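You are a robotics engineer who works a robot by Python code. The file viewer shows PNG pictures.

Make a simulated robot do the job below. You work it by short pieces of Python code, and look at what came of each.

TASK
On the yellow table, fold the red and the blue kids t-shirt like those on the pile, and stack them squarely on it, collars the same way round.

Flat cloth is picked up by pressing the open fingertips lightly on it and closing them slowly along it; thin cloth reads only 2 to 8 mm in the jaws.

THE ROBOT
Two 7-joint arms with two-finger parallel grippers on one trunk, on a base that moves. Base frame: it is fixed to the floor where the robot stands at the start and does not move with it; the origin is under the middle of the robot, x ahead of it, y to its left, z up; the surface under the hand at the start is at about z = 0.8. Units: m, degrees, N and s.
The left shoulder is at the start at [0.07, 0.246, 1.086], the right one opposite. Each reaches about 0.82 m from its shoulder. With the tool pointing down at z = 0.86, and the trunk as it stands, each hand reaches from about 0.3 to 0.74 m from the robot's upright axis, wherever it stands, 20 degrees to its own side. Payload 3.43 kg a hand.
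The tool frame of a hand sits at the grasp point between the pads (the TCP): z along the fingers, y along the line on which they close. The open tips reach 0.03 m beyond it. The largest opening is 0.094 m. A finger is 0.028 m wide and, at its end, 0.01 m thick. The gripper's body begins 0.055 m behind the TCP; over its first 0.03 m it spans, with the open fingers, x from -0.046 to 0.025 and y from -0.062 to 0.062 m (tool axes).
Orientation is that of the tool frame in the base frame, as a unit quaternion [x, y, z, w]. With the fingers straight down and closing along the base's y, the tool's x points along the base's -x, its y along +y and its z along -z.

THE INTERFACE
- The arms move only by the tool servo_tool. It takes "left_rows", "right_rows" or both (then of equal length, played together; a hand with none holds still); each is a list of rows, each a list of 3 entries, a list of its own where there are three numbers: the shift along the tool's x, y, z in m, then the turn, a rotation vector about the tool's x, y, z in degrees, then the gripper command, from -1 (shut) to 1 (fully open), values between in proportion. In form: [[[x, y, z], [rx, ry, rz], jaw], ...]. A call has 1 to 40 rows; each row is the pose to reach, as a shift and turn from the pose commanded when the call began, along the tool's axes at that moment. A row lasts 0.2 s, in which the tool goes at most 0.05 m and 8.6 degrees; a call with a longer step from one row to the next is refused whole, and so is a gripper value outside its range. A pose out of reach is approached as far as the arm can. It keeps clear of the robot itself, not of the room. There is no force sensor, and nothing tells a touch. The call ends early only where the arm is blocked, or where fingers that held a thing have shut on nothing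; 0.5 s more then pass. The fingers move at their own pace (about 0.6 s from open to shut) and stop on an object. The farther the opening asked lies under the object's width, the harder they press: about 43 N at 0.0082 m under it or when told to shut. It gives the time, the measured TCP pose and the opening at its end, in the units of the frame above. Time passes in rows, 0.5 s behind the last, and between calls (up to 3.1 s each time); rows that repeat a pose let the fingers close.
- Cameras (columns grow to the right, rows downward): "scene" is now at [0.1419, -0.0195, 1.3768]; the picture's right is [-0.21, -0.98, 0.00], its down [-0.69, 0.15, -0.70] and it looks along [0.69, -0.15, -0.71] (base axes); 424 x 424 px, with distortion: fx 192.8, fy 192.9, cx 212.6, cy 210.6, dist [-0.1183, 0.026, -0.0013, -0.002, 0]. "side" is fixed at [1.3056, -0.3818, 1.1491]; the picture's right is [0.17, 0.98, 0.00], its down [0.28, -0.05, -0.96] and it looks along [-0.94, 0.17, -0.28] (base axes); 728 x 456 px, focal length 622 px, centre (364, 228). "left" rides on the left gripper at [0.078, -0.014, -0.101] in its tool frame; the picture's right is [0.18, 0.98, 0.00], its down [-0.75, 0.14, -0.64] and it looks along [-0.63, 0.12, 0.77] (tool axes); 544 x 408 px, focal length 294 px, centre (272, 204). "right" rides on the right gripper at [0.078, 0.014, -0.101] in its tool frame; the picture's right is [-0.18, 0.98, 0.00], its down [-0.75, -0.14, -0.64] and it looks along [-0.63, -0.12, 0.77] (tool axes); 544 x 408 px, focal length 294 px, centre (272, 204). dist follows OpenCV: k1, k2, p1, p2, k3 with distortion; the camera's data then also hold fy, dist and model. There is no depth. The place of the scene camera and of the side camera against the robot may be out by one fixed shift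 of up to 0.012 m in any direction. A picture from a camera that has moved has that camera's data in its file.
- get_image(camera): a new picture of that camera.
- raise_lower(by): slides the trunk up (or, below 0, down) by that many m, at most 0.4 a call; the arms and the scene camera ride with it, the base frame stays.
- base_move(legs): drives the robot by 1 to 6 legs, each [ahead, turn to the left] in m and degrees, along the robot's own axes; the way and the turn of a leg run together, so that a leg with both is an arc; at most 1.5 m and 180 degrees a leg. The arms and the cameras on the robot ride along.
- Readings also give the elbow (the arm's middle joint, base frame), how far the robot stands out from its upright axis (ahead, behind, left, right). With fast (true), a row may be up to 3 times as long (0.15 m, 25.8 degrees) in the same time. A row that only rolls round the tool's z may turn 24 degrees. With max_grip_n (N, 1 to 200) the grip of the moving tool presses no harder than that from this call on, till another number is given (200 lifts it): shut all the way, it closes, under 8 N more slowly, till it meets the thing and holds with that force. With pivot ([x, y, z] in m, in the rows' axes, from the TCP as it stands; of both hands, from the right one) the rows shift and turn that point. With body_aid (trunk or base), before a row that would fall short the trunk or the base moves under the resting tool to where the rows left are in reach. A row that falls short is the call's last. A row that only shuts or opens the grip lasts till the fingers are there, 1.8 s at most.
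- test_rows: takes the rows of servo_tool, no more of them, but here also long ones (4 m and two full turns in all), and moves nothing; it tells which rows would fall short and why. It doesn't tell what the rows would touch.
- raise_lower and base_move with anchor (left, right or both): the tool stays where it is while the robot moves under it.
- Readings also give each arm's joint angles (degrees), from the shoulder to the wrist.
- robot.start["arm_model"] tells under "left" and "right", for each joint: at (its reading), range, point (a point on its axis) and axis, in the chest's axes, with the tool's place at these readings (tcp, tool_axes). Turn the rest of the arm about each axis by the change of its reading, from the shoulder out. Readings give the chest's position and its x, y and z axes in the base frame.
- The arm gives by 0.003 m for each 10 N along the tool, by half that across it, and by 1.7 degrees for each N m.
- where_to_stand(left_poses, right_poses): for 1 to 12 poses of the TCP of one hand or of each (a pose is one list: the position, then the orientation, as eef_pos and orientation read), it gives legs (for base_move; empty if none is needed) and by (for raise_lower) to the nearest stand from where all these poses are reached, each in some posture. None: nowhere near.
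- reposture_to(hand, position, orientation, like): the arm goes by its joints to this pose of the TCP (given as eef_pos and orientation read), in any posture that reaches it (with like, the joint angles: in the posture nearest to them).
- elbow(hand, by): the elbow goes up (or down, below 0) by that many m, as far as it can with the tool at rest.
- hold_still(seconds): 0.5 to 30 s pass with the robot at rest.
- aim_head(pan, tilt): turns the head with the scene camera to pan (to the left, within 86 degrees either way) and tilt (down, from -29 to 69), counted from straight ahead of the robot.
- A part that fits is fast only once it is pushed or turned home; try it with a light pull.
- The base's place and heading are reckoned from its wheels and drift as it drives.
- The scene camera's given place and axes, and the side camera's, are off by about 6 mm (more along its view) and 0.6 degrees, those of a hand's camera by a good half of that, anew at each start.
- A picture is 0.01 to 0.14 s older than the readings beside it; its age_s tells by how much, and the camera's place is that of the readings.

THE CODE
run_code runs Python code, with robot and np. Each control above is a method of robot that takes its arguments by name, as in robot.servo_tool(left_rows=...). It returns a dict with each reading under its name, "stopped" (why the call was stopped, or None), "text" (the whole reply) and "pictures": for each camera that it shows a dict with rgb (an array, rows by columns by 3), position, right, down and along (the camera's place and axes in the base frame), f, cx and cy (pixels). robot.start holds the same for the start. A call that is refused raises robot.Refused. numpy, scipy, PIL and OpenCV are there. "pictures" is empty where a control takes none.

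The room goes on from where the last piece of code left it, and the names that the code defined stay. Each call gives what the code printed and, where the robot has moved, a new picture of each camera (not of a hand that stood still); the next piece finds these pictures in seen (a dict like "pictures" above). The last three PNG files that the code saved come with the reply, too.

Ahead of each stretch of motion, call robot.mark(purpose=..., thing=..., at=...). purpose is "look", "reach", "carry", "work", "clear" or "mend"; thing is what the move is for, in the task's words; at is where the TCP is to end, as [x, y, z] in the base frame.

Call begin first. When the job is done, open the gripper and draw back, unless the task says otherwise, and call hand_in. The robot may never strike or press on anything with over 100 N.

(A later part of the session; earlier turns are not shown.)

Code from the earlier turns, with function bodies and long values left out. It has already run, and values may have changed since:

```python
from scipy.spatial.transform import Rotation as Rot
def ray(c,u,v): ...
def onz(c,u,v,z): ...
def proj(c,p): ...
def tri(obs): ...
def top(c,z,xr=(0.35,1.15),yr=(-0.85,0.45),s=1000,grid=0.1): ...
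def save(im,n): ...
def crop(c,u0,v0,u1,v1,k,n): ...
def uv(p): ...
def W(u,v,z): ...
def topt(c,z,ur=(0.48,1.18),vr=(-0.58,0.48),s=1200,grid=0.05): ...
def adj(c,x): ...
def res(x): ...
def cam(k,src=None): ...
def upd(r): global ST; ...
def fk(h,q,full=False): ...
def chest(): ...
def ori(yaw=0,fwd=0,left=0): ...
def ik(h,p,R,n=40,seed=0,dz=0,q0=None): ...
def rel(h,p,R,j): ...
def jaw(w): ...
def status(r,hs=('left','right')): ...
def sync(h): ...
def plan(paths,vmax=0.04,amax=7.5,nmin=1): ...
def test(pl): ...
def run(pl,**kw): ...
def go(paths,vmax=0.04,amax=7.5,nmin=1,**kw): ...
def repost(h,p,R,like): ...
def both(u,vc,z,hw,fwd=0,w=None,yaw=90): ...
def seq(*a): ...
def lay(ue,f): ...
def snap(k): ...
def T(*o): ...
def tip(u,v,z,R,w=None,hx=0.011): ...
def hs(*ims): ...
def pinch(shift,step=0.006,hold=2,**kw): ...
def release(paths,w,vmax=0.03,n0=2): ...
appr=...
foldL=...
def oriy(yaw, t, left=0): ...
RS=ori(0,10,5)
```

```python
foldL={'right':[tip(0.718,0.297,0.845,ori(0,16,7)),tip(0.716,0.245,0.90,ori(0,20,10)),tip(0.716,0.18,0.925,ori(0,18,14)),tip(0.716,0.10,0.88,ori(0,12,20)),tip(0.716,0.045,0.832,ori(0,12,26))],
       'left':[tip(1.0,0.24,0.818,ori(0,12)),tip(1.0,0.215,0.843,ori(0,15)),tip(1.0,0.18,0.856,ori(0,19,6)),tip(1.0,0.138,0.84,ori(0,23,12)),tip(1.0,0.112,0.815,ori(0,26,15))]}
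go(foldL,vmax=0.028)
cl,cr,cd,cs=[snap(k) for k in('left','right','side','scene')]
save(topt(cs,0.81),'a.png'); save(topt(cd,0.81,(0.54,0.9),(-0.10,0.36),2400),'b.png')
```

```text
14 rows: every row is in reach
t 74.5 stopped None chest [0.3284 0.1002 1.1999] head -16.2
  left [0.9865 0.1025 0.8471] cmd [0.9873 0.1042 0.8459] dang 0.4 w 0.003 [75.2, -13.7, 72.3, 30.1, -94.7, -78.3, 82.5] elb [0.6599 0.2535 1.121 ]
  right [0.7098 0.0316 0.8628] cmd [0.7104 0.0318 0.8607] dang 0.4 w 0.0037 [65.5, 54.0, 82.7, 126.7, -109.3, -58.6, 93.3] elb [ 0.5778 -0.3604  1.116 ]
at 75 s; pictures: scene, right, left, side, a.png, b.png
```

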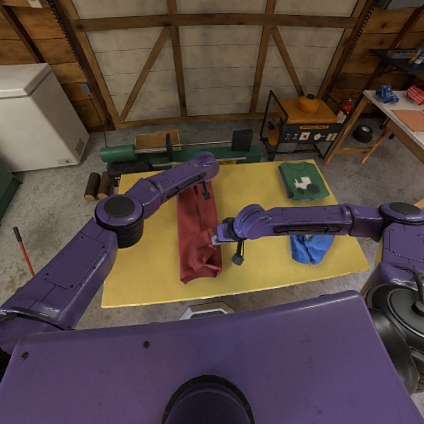

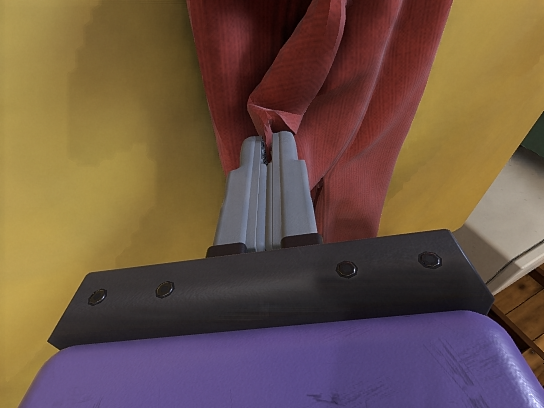

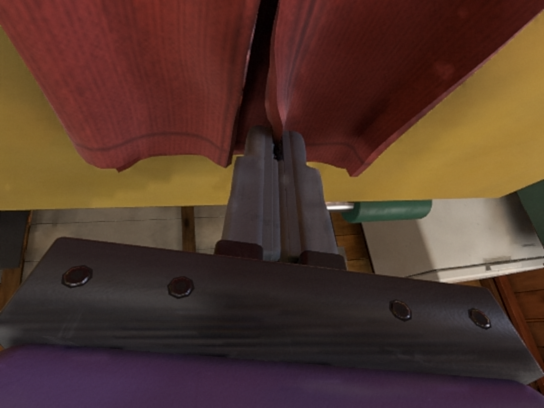

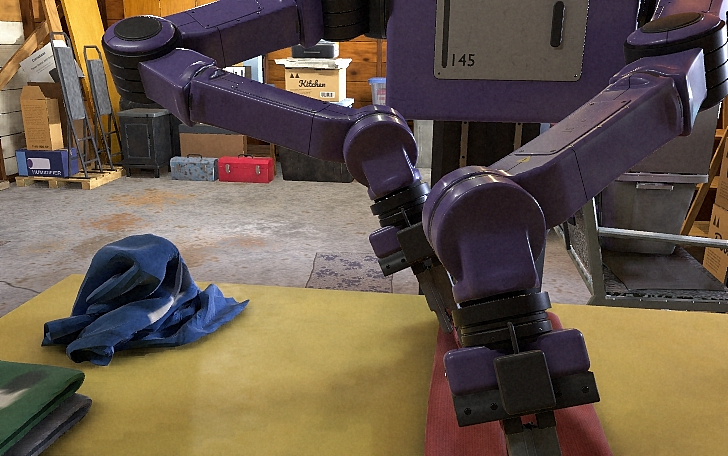

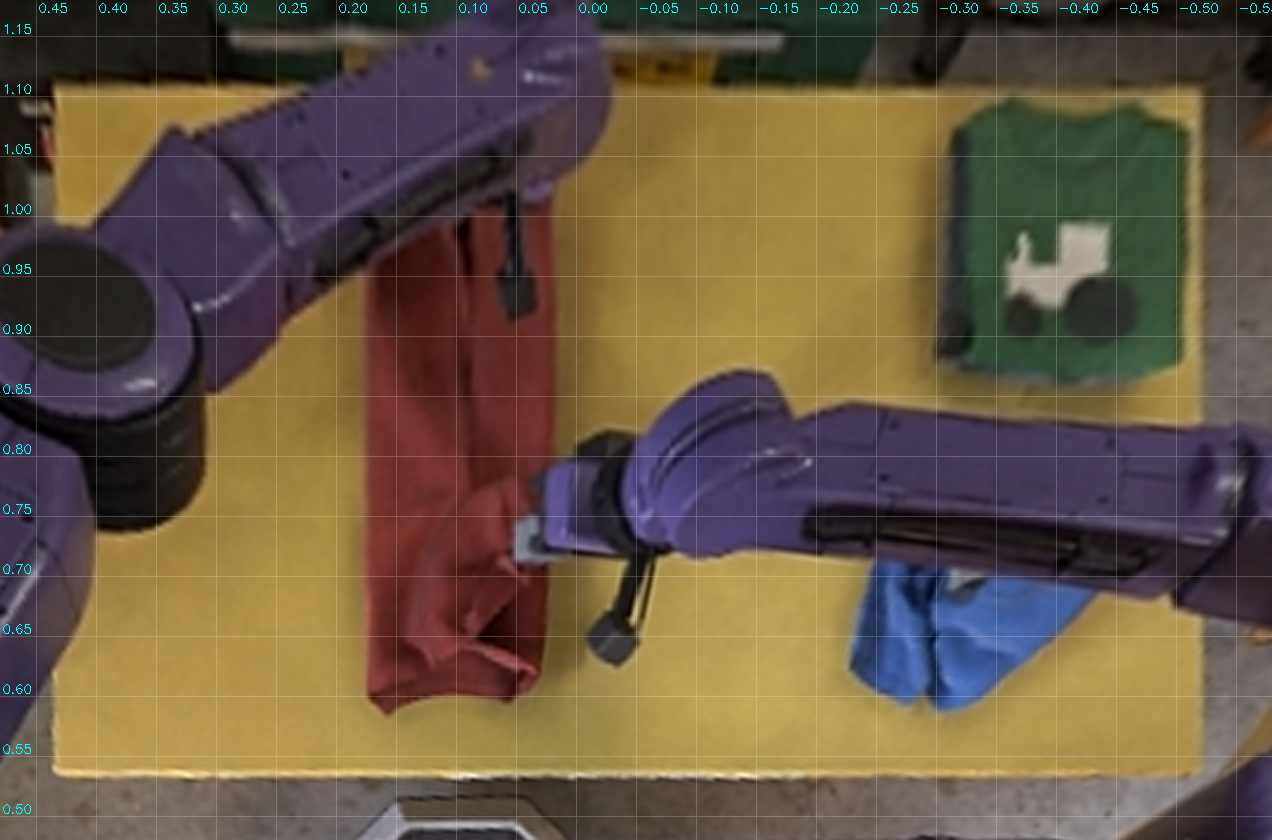

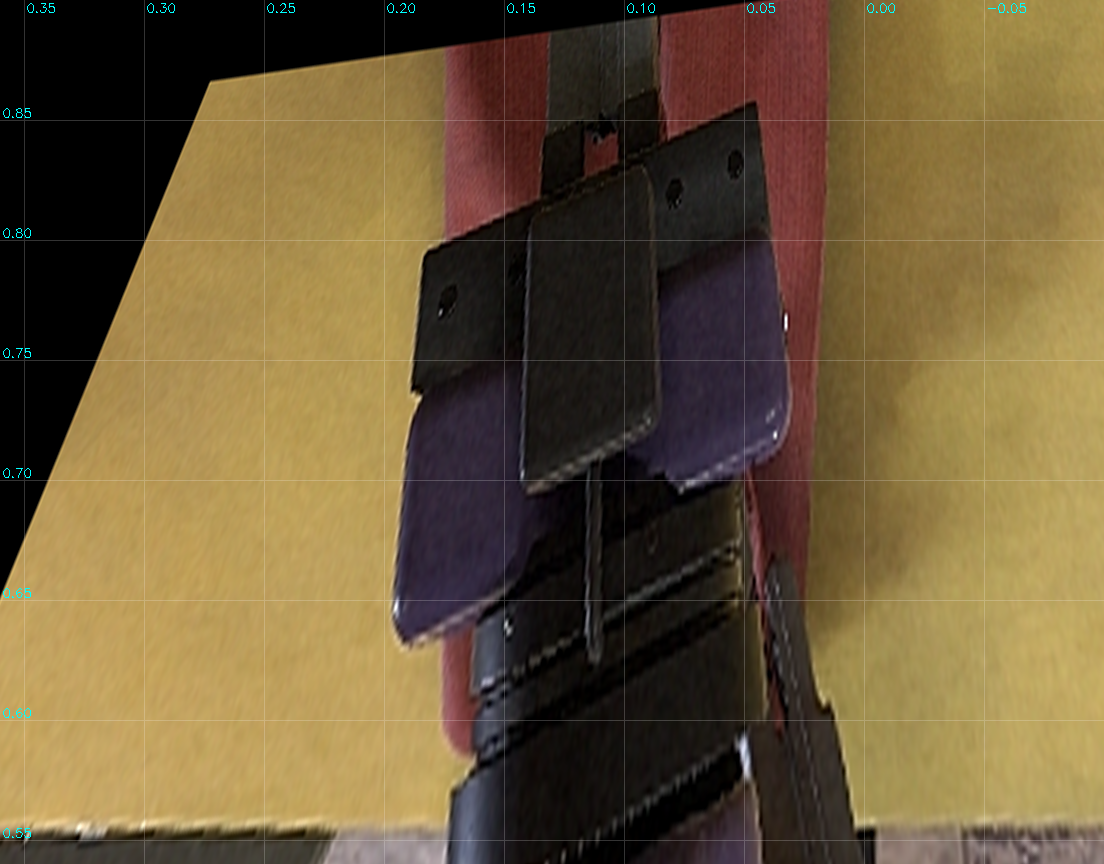

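```python
go({'right':[tip(0.716,0.065,0.822,ori(0,12,28))],'left':[tip(1.0,0.121,0.811,ori(0,26,15))]},vmax=0.008)
robot.mark(purpose="clear",thing="red kids t-shirt, left side",at=list(W(0.70,0.0,0.94)))
release({'right':[tip(0.716,0.045,0.85,ori(0,12,28)),tip(0.70,-0.01,0.91,ori(35,0,5),0.04)],'left':[tip(0.99,0.112,0.84,ori(0,29,12)),tip(0.82,0.22,0.92,ori(-35,10,0),0.04)]},0.022,vmax=0.04)
cl,cr,cd,cs=[snap(k) for k in('left','right','side','scene')]
save(topt(cs,0.81),'a.png'); crop(cd,380,280,660,456,4,'b.png')
```

```text
3 rows: every row is in reach
t 75.8 stopped None chest [0.3282 0.0999 1.2006] head -16.2
  left [0.9869 0.1118 0.8426] cmd [0.9873 0.1132 0.8419] dang 0.4 w 0.003 [75.4, -11.6, 71.6, 32.7, -95.0, -77.7, 83.2] elb [0.663  0.2639 1.121 ]
  right [0.7095 0.0508 0.8521] cmd [0.7105 0.0509 0.8502] dang 0.7 w 0.0037 [62.1, 50.8, 83.9, 124.2, -112.5, -56.7, 94.1] elb [ 0.5838 -0.3492  1.102 ]
10 rows: every row is in reach
t 78.6 stopped None chest [0.3284 0.1003 1.1979] head -16.2
  left [0.8141 0.2184 0.952 ] cmd [0.8148 0.22   0.9511] dang 0.5 w 0.04 [90.3, 40.6, 80.1, 109.6, -75.3, -91.9, 63.2] elb [0.6329 0.5159 1.194 ]
  right [ 0.6998 -0.0118  0.9428] cmd [ 0.7    -0.0126  0.9404] dang 0.4 w 0.0396 [84.6, 50.6, 83.1, 128.3, -70.2, -94.3, 72.4] elb [ 0.6085 -0.348   1.175 ]
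at 79 s; pictures: scene, right, left, side, a.png, b.png
```

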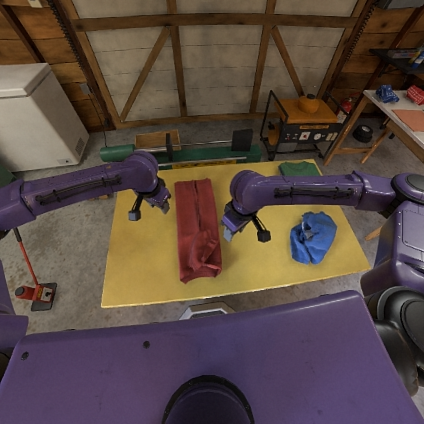

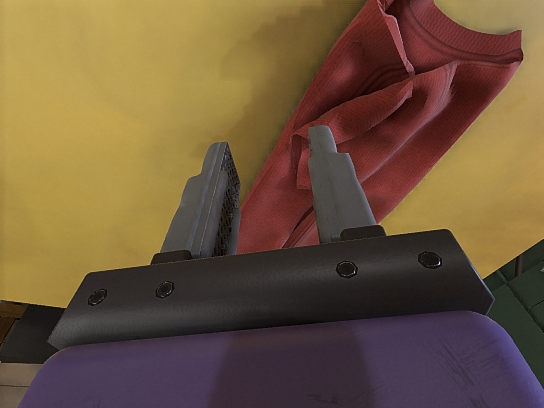

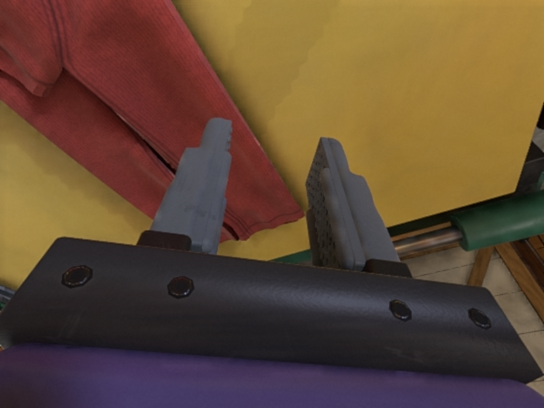

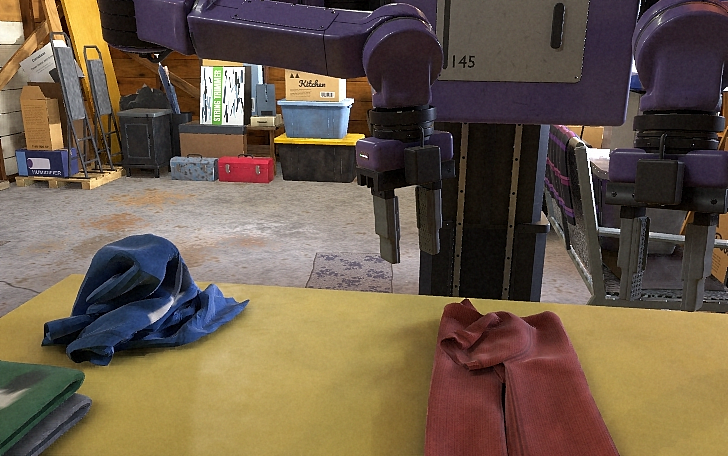

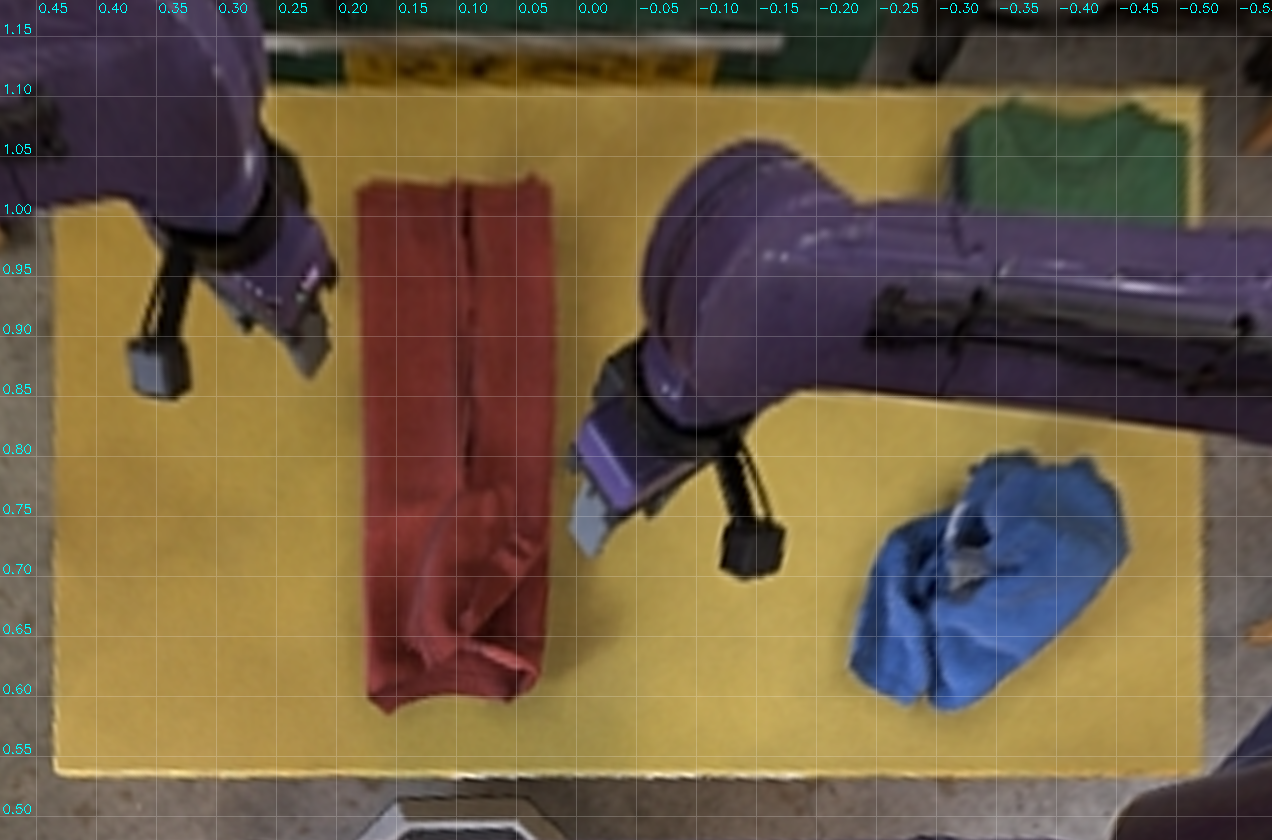

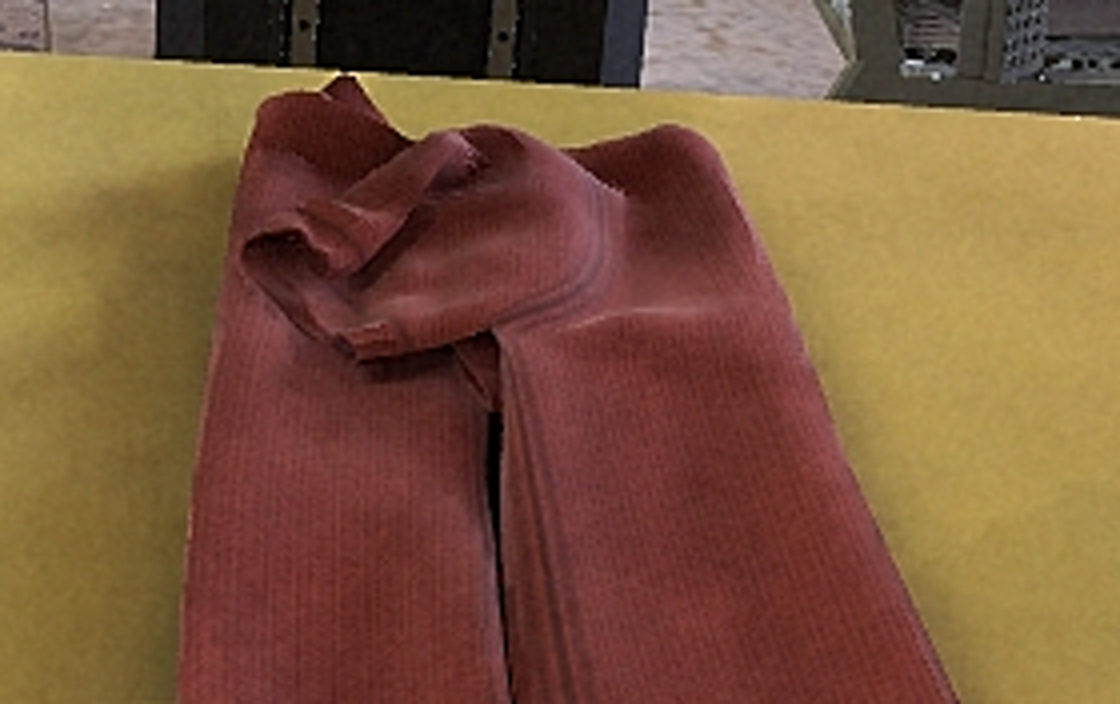

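```python
RL,RR=ori(-90,0,-8),ori(90,0,8)
robot.mark(purpose="reach",thing="red kids t-shirt, collar end",at=list(W(0.61,0.10,0.835)))
go({'left':[tip(0.68,0.19,0.90,ori(-70,0,-5),0.055),tip(0.612,0.162,0.86,RL,0.06)],'right':[tip(0.65,0.02,0.89,ori(70,0,6),0.055),tip(0.618,0.046,0.86,RR,0.06)]})
cl,cr,cd,cs=[snap(k) for k in('left','right','side','scene')]
save(hs(topt(cl,0.815,(0.54,0.72),(0.0,0.22),3000,0.02),topt(cr,0.815,(0.54,0.72),(0.0,0.22),3000,0.02)),'a.png')
```

```text
8 rows: every row is in reach
t 81.0 stopped None chest [0.3285 0.1002 1.2003] head -16.2
  left [0.611  0.1636 0.8928] cmd [0.612  0.1662 0.8912] dang 0.4 w 0.0585 [77.1, 41.7, 75.9, 136.1, -88.8, -87.6, 32.9] elb [0.622 0.521 1.141]
  right [0.6175 0.0429 0.893 ] cmd [0.618  0.0418 0.8912] dang 0.5 w 0.0611 [73.3, 41.9, 79.8, 135.1, -87.6, -91.3, 33.5] elb [ 0.6256 -0.3146  1.128 ]
at 81 s; pictures: scene, right, left, side, a.png
```

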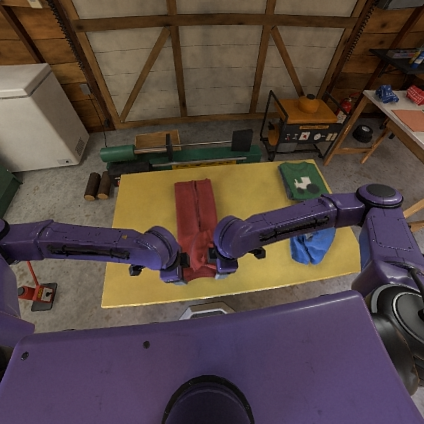

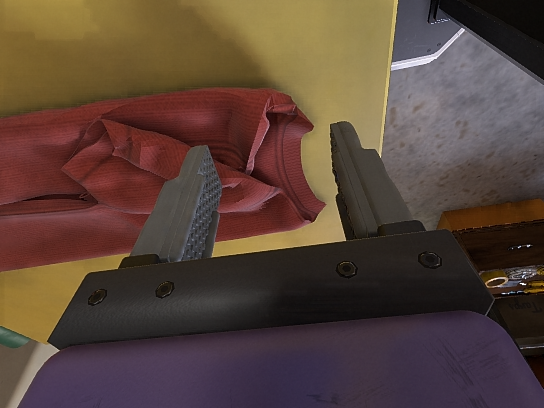

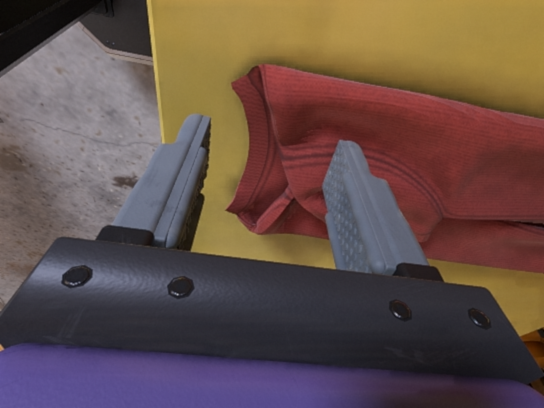

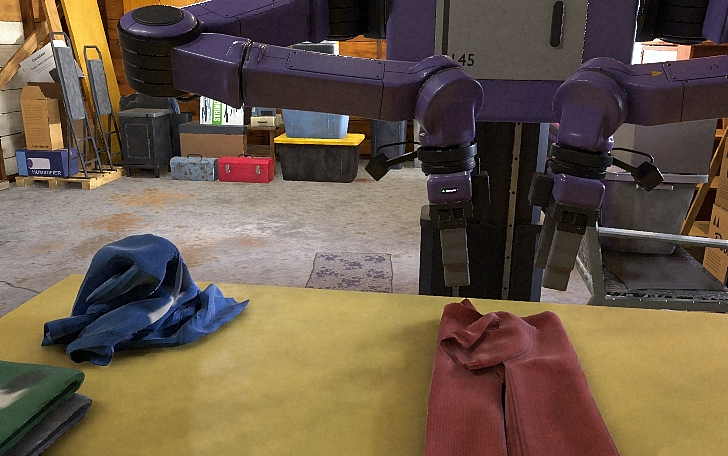

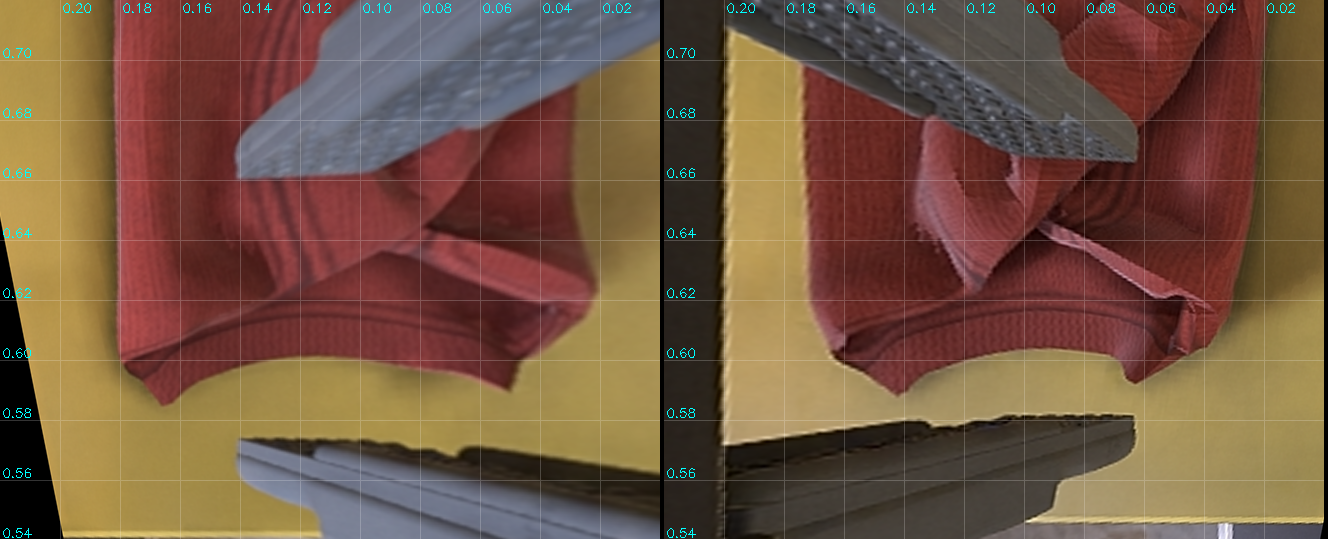

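```python
go({'left':[tip(0.606,0.162,0.815,RL,0.056),tip(0.606,0.162,0.802,RL)],'right':[tip(0.612,0.048,0.815,RR,0.056),tip(0.612,0.048,0.802,RR)]},vmax=[0.025,0.007])
robot.mark(purpose="work",thing="red kids t-shirt, half fold",at=list(W(0.93,0.10,0.865)))
pinch({'left':(0.004,0,0),'right':(0.004,0,0)},step=0.007)
```

```text
4 rows: every row is in reach
t 82.2 stopped None chest [0.3276 0.1002 1.2006] head -16.2
  left [0.6053 0.1637 0.8355] cmd [0.606  0.1662 0.8332] dang 0.4 w 0.0555 [69.7, 40.2, 71.9, 130.9, -100.2, -83.1, 30.7] elb [0.6155 0.5149 1.109 ]
  right [0.6113 0.0446 0.8356] cmd [0.612  0.0438 0.8332] dang 0.5 w 0.0562 [65.8, 40.3, 76.0, 129.8, -99.1, -86.6, 31.0] elb [ 0.6176 -0.3087  1.096 ]
t 94.7 stopped None chest [0.3276 0.1002 1.2005] head -16.2
  left [0.6087 0.1633 0.8363] cmd [0.61   0.1662 0.8332] dang 0.2 w 0.0052 [70.1, 40.2, 72.0, 130.4, -99.5, -82.6, 29.7] elb [0.6155 0.5149 1.11  ]
  right [0.6148 0.0447 0.8366] cmd [0.616  0.0438 0.8332] dang 0.4 w 0.0044 [66.3, 40.3, 76.1, 129.5, -98.6, -86.3, 30.2] elb [ 0.6185 -0.3084  1.098 ]
at 95 s; pictures: scene, right, left, side
```

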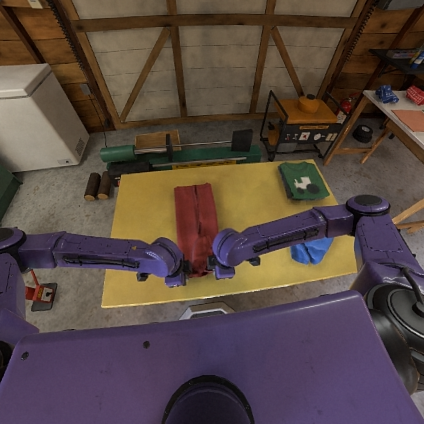

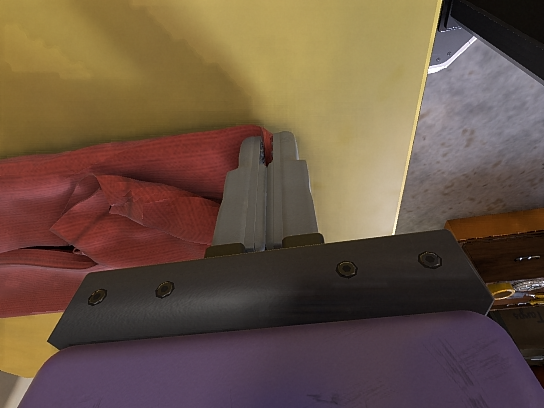

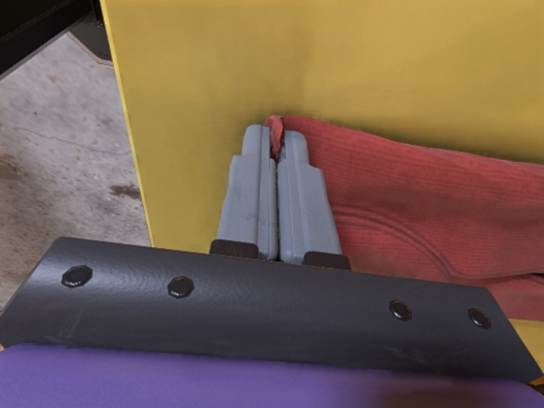

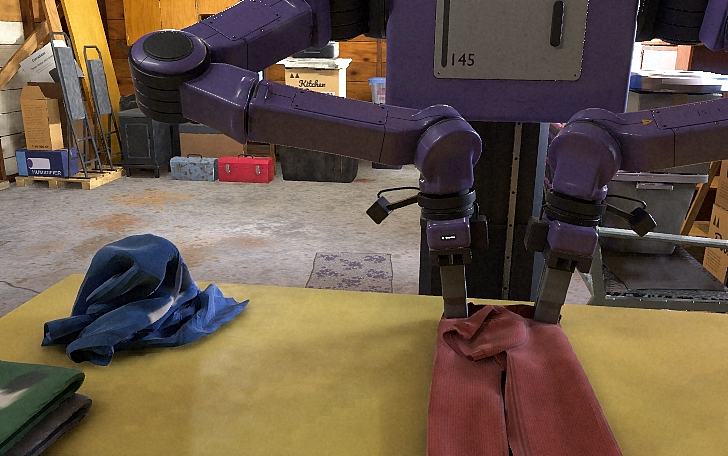

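```python
def two(u,z,f=0,vl=0.160,vr=0.047,uo=0.003,lean=8,w=None):
    return {'left':tip(u-uo,vl,z,ori(-90,f,-lean),w),'right':tip(u+uo,vr,z,ori(90,f,lean),w)}
go(seq(two(0.617,0.86,0),two(0.635,0.93,-5),two(0.69,0.985,-8),two(0.76,0.995,-10)),vmax=0.028)
cl,cr,cd,cs=[snap(k) for k in('left','right','side','scene')]
save(topt(cs,0.81),'a.png')
```

```text
11 rows: every row is in reach
t 97.6 stopped None chest [0.3283 0.1003 1.2002] head -16.2
  left [0.7619 0.1626 1.0274] cmd [0.7622 0.1642 1.0258] dang 0.2 w 0.0048 [92.1, 35.0, 89.6, 104.8, -43.1, -104.3, 12.4] elb [0.6486 0.4915 1.21  ]
  right [0.7678 0.0435 1.0272] cmd [0.7682 0.0428 1.0258] dang 0.3 w 0.0041 [89.2, 35.3, 92.8, 104.3, -44.0, -107.3, 14.7] elb [ 0.6556 -0.2857  1.198 ]
at 100 s; pictures: scene, right, left, side, a.png
```

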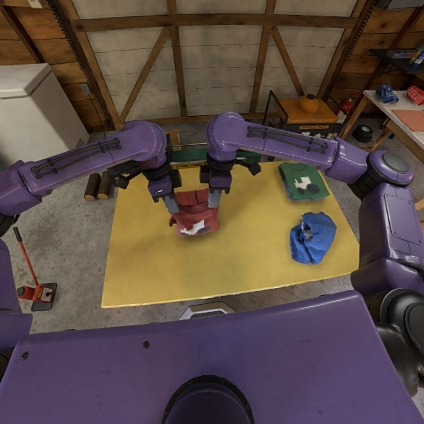

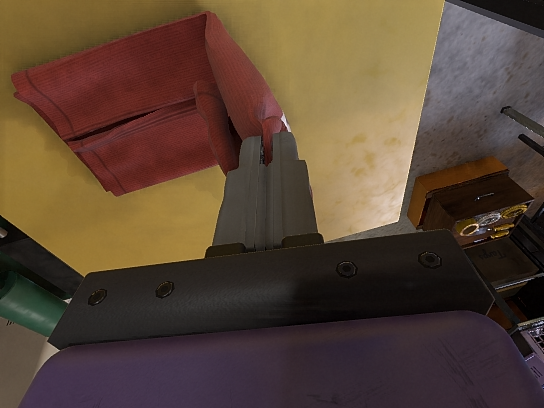

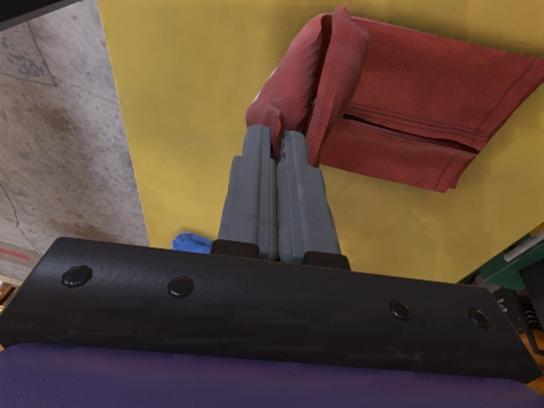

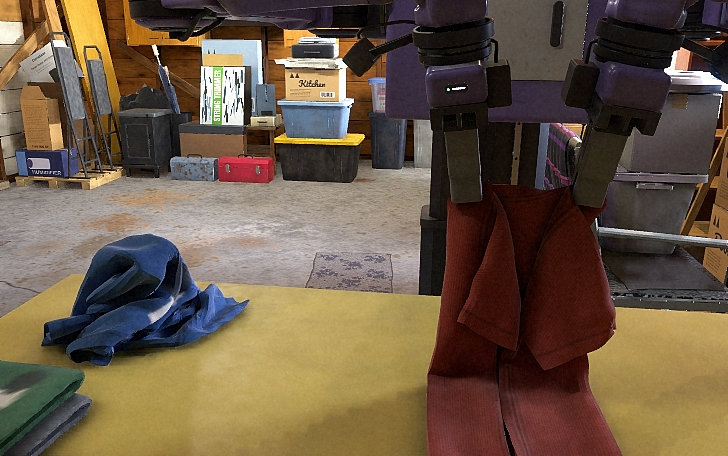

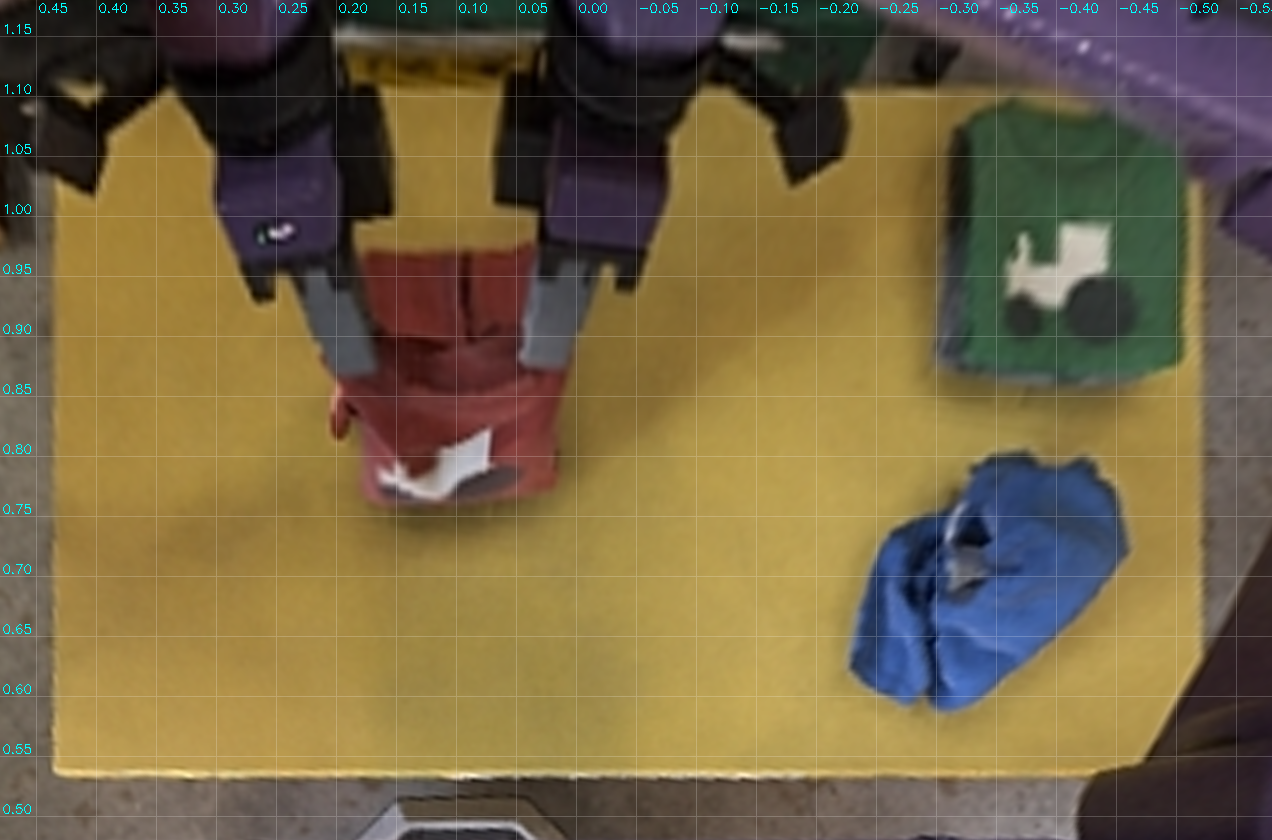

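```python
print('L cuff tip',T((cd,615,327),(cl,341,7)))
print('L cuff low',T((cd,544,370),(cs,196,216)))
print('hem',uv(onz(cr,12,75,0.812)),uv(onz(cr,65,141,0.808)),uv(onz(cr,117,195,0.812)),uv(onz(cl,478,152,0.808)),uv(onz(cl,445,192,0.812)))
crop(cd,400,160,660,456,3,'a.png'); a=crop(cl,220,0,544,210,3,'b.png'); b=crop(cr,0,0,324,210,3,'b.png'); save(np.vstack([a,b]),'b.png'); crop(cs,150,170,240,250,10,'c.png')
```

```text
L cuff tip (array([0.7734, 0.1969, 0.8792]), [0.0025, 0.0025])
L cuff low (array([0.8183, 0.1104, 0.8517]), [0.0121, 0.0121])
hem [0.9627 0.0237 0.812 ] [0.9679 0.0973 0.808 ] [0.9593 0.1831 0.812 ] [0.972  0.0887 0.808 ] [0.9723 0.0273 0.812 ]
at 100 s; pictures: a.png, b.png, c.png
```

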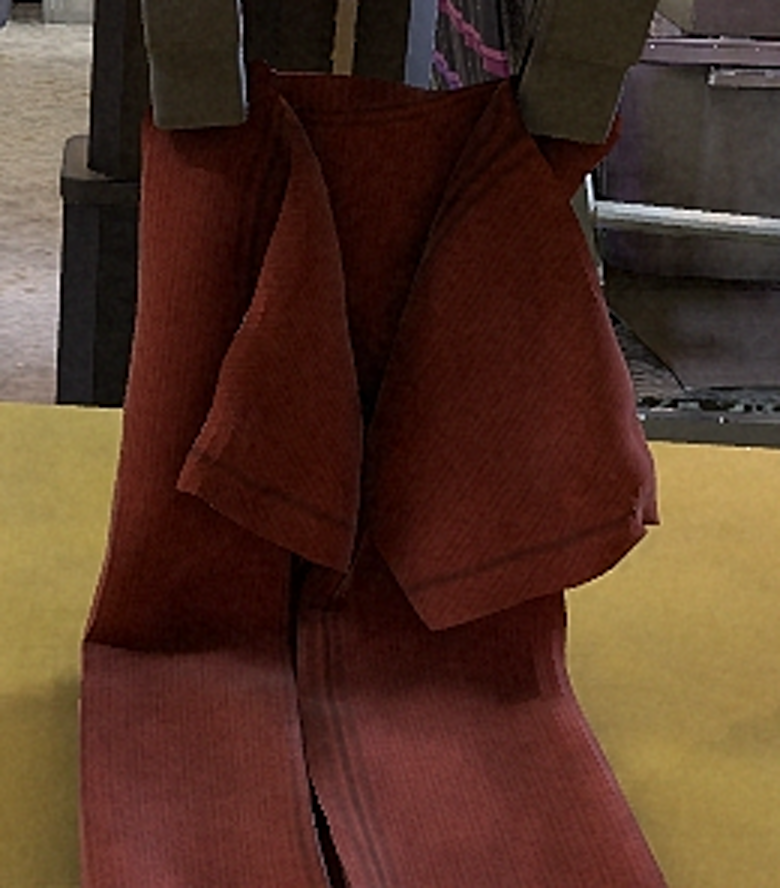

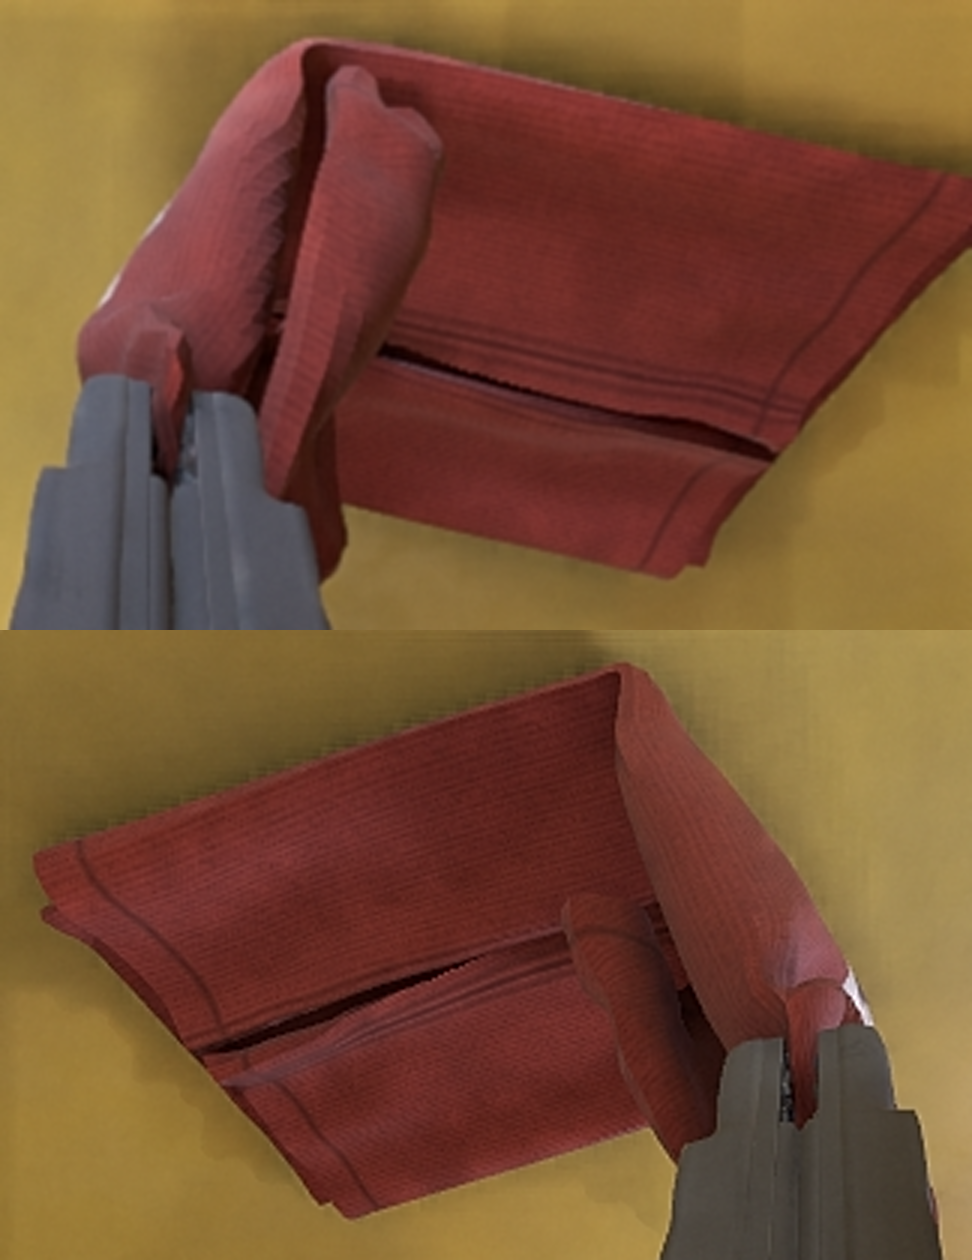

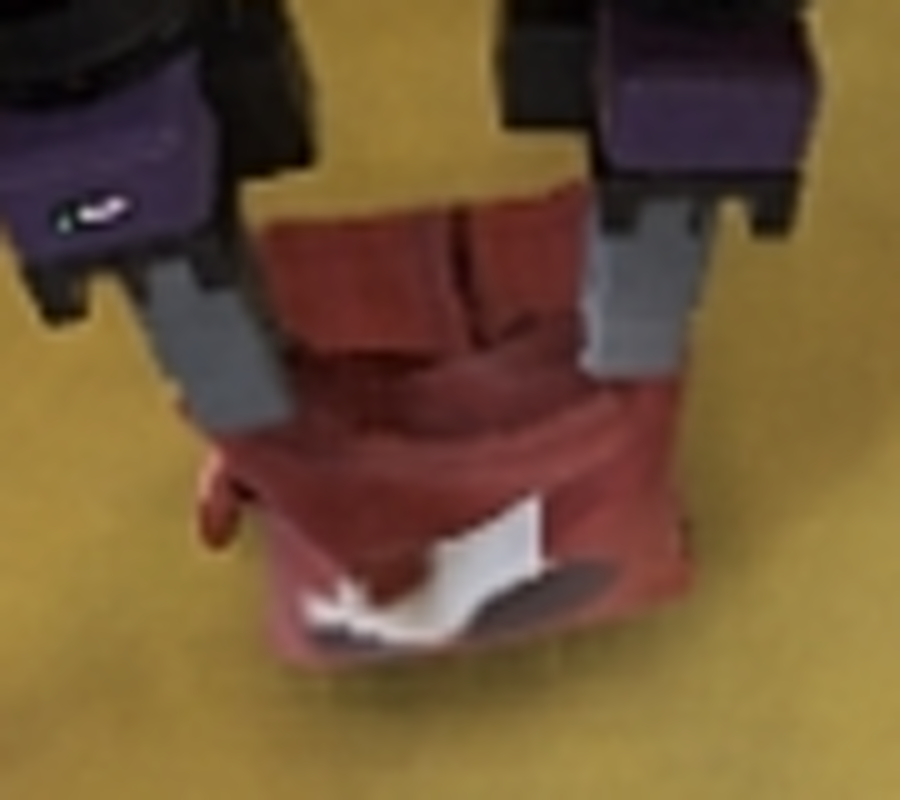

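```python
def twod(u,z,f,dv): return two(u,z,f,vl=0.160+dv,vr=0.047+dv)
go(seq(twod(0.835,0.975,-12,-0.02),twod(0.89,0.93,-10,-0.028),twod(0.93,0.875,-5,-0.016),twod(0.947,0.832,-3,-0.003)),vmax=0.02)
cl,cr,cd,cs=[snap(k) for k in('left','right','side','scene')]
save(topt(cs,0.82),'a.png')
```

```text
14 rows: every row is in reach
t 104.7 stopped None chest [0.3281 0.1    1.2004] head -16.2
  left [0.9441 0.1597 0.8638] cmd [0.9456 0.1612 0.8632] dang 0.2 w 0.0048 [75.4, 7.9, 89.1, 44.9, -63.5, -89.9, -27.8] elb [0.6765 0.3609 1.127 ]
  right [0.9508 0.0387 0.8649] cmd [0.9516 0.0398 0.8632] dang 0.7 w 0.0041 [74.0, 8.5, 93.1, 43.4, -65.5, -92.5, -27.6] elb [ 0.6811 -0.1558  1.122 ]
at 107 s; pictures: scene, right, left, side, a.png
```

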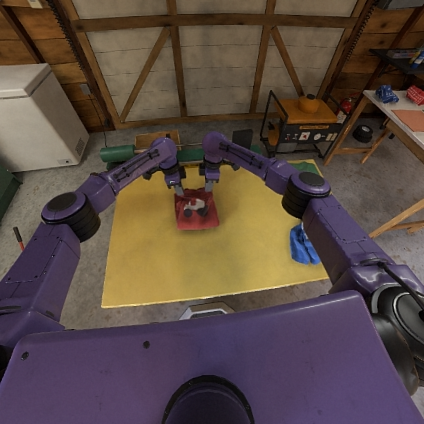

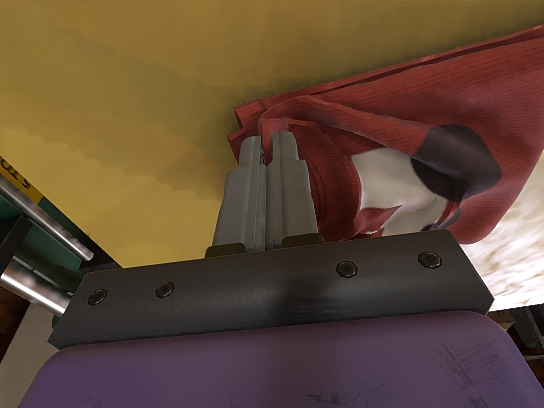

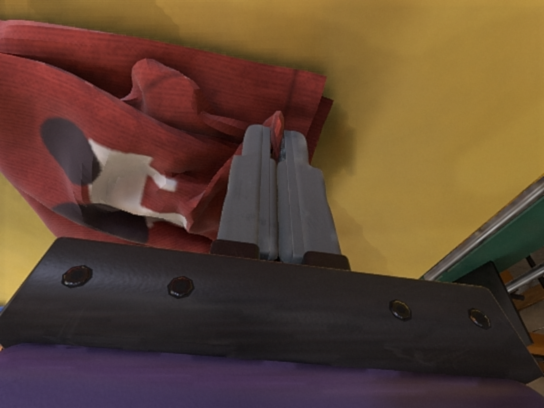

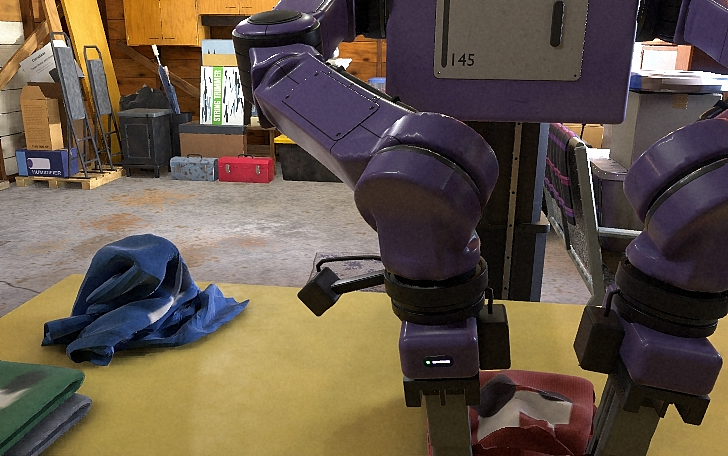

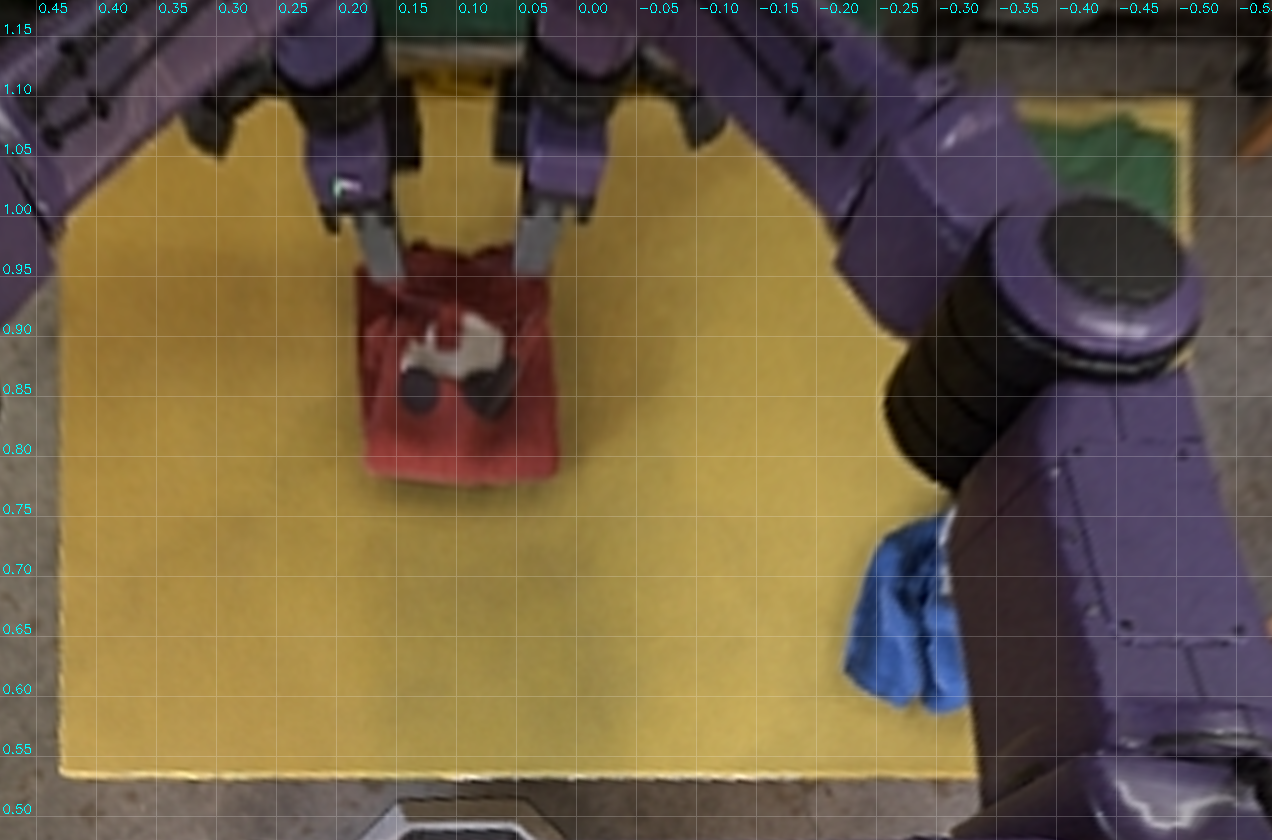

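```python
save(hs(topt(cl,0.825,(0.75,1.01),(-0.01,0.22),2400,0.02),topt(cr,0.825,(0.75,1.01),(-0.01,0.22),2400,0.02)),'a.png')
crop(cd,420,350,640,456,5,'b.png'); crop(cs,165,175,230,240,12,'c.png')
```

```text
at 107 s; pictures: a.png, b.png, c.png
```

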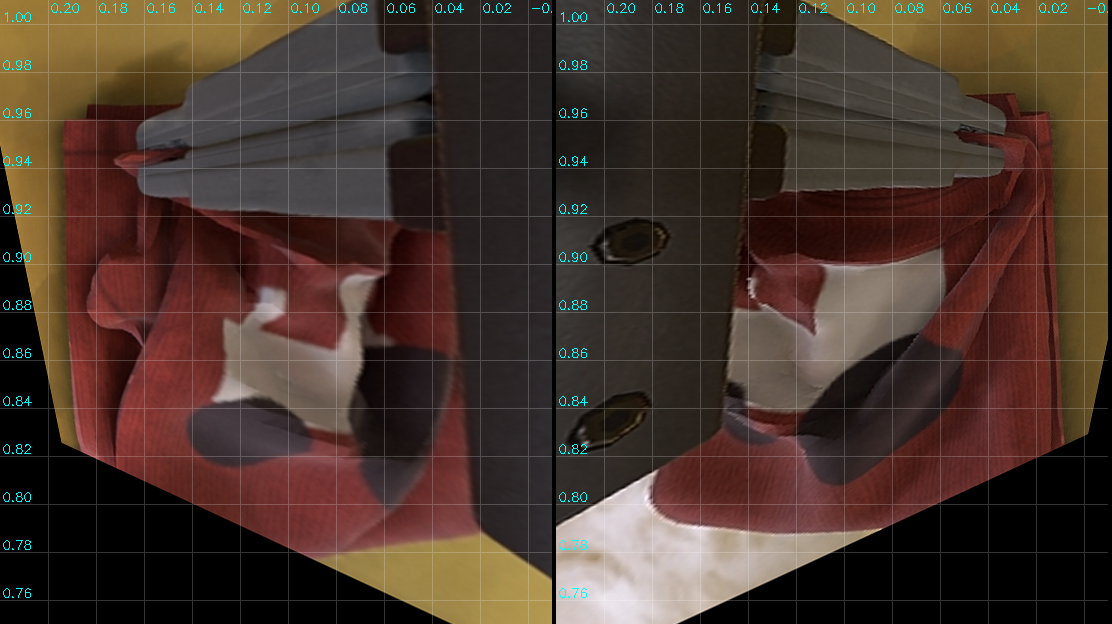

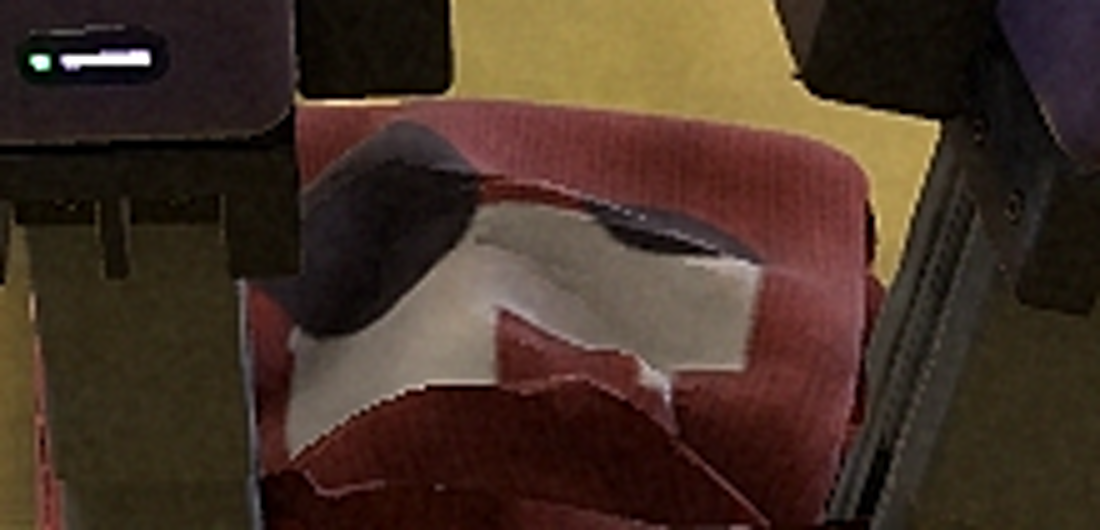

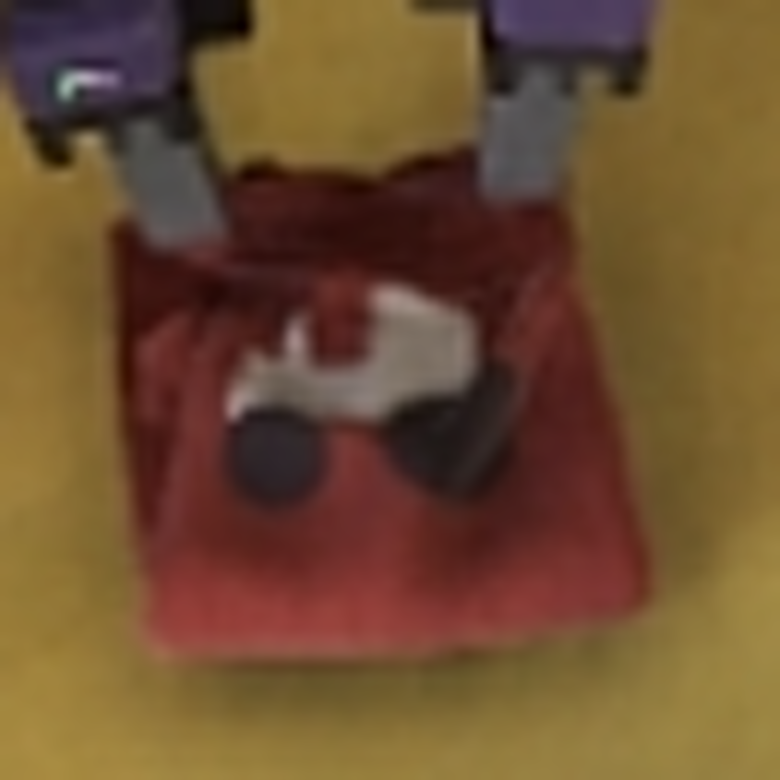

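```python
go({'left':[tip(0.954,0.166,0.824,ori(-90,0,-8))],'right':[tip(0.956,0.041,0.826,ori(90,0,8))]},vmax=0.006)
robot.mark(purpose="clear",thing="red kids t-shirt, collar end",at=list(W(0.91,0.10,0.93)))
release({'left':[tip(0.957,0.170,0.865,ori(-90,3,-10)),tip(0.92,0.215,0.895,ori(-45,5,-15),0.06)],'right':[tip(0.959,0.037,0.865,ori(90,3,10)),tip(0.92,-0.01,0.895,ori(45,5,15),0.06)]},0.028,vmax=0.025)
cl,cr,cd,cs=[snap(k) for k in('left','right','side','scene')]
save(topt(cs,0.82),'a.png'); crop(cd,400,330,660,456,5,'b.png')
```

```text
3 rows: every row is in reach
t 113.2 stopped None chest [0.3282 0.0999 1.2004] head -16.2
  left [0.9533 0.168  0.8568] cmd [0.954  0.1702 0.8552] dang 0.2 w 0.0048 [75.1, 9.1, 88.4, 45.5, -66.2, -85.6, -29.9] elb [0.6758 0.367  1.125 ]
  right [0.9553 0.0368 0.8588] cmd [0.956  0.0368 0.8572] dang 0.4 w 0.0044 [73.6, 10.3, 92.2, 46.3, -68.7, -87.9, -28.3] elb [ 0.6796 -0.1646  1.12  ]
10 rows: every row is in reach
t 121.5 stopped None chest [0.3288 0.1002 1.201 ] head -16.2
  left [0.9172 0.2216 0.9273] cmd [0.9175 0.2228 0.9266] dang 0.3 w 0.0599 [82.7, 33.8, 85.7, 79.4, -64.6, -78.7, 20.5] elb [0.6491 0.4864 1.166 ]
  right [ 0.9168 -0.0186  0.9277] cmd [ 0.9175 -0.0178  0.9266] dang 0.4 w 0.0603 [78.0, 35.6, 92.5, 81.1, -68.0, -83.1, 23.2] elb [ 0.6498 -0.2875  1.15  ]
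at 121 s; pictures: scene, right, left, side, a.png, b.png
```

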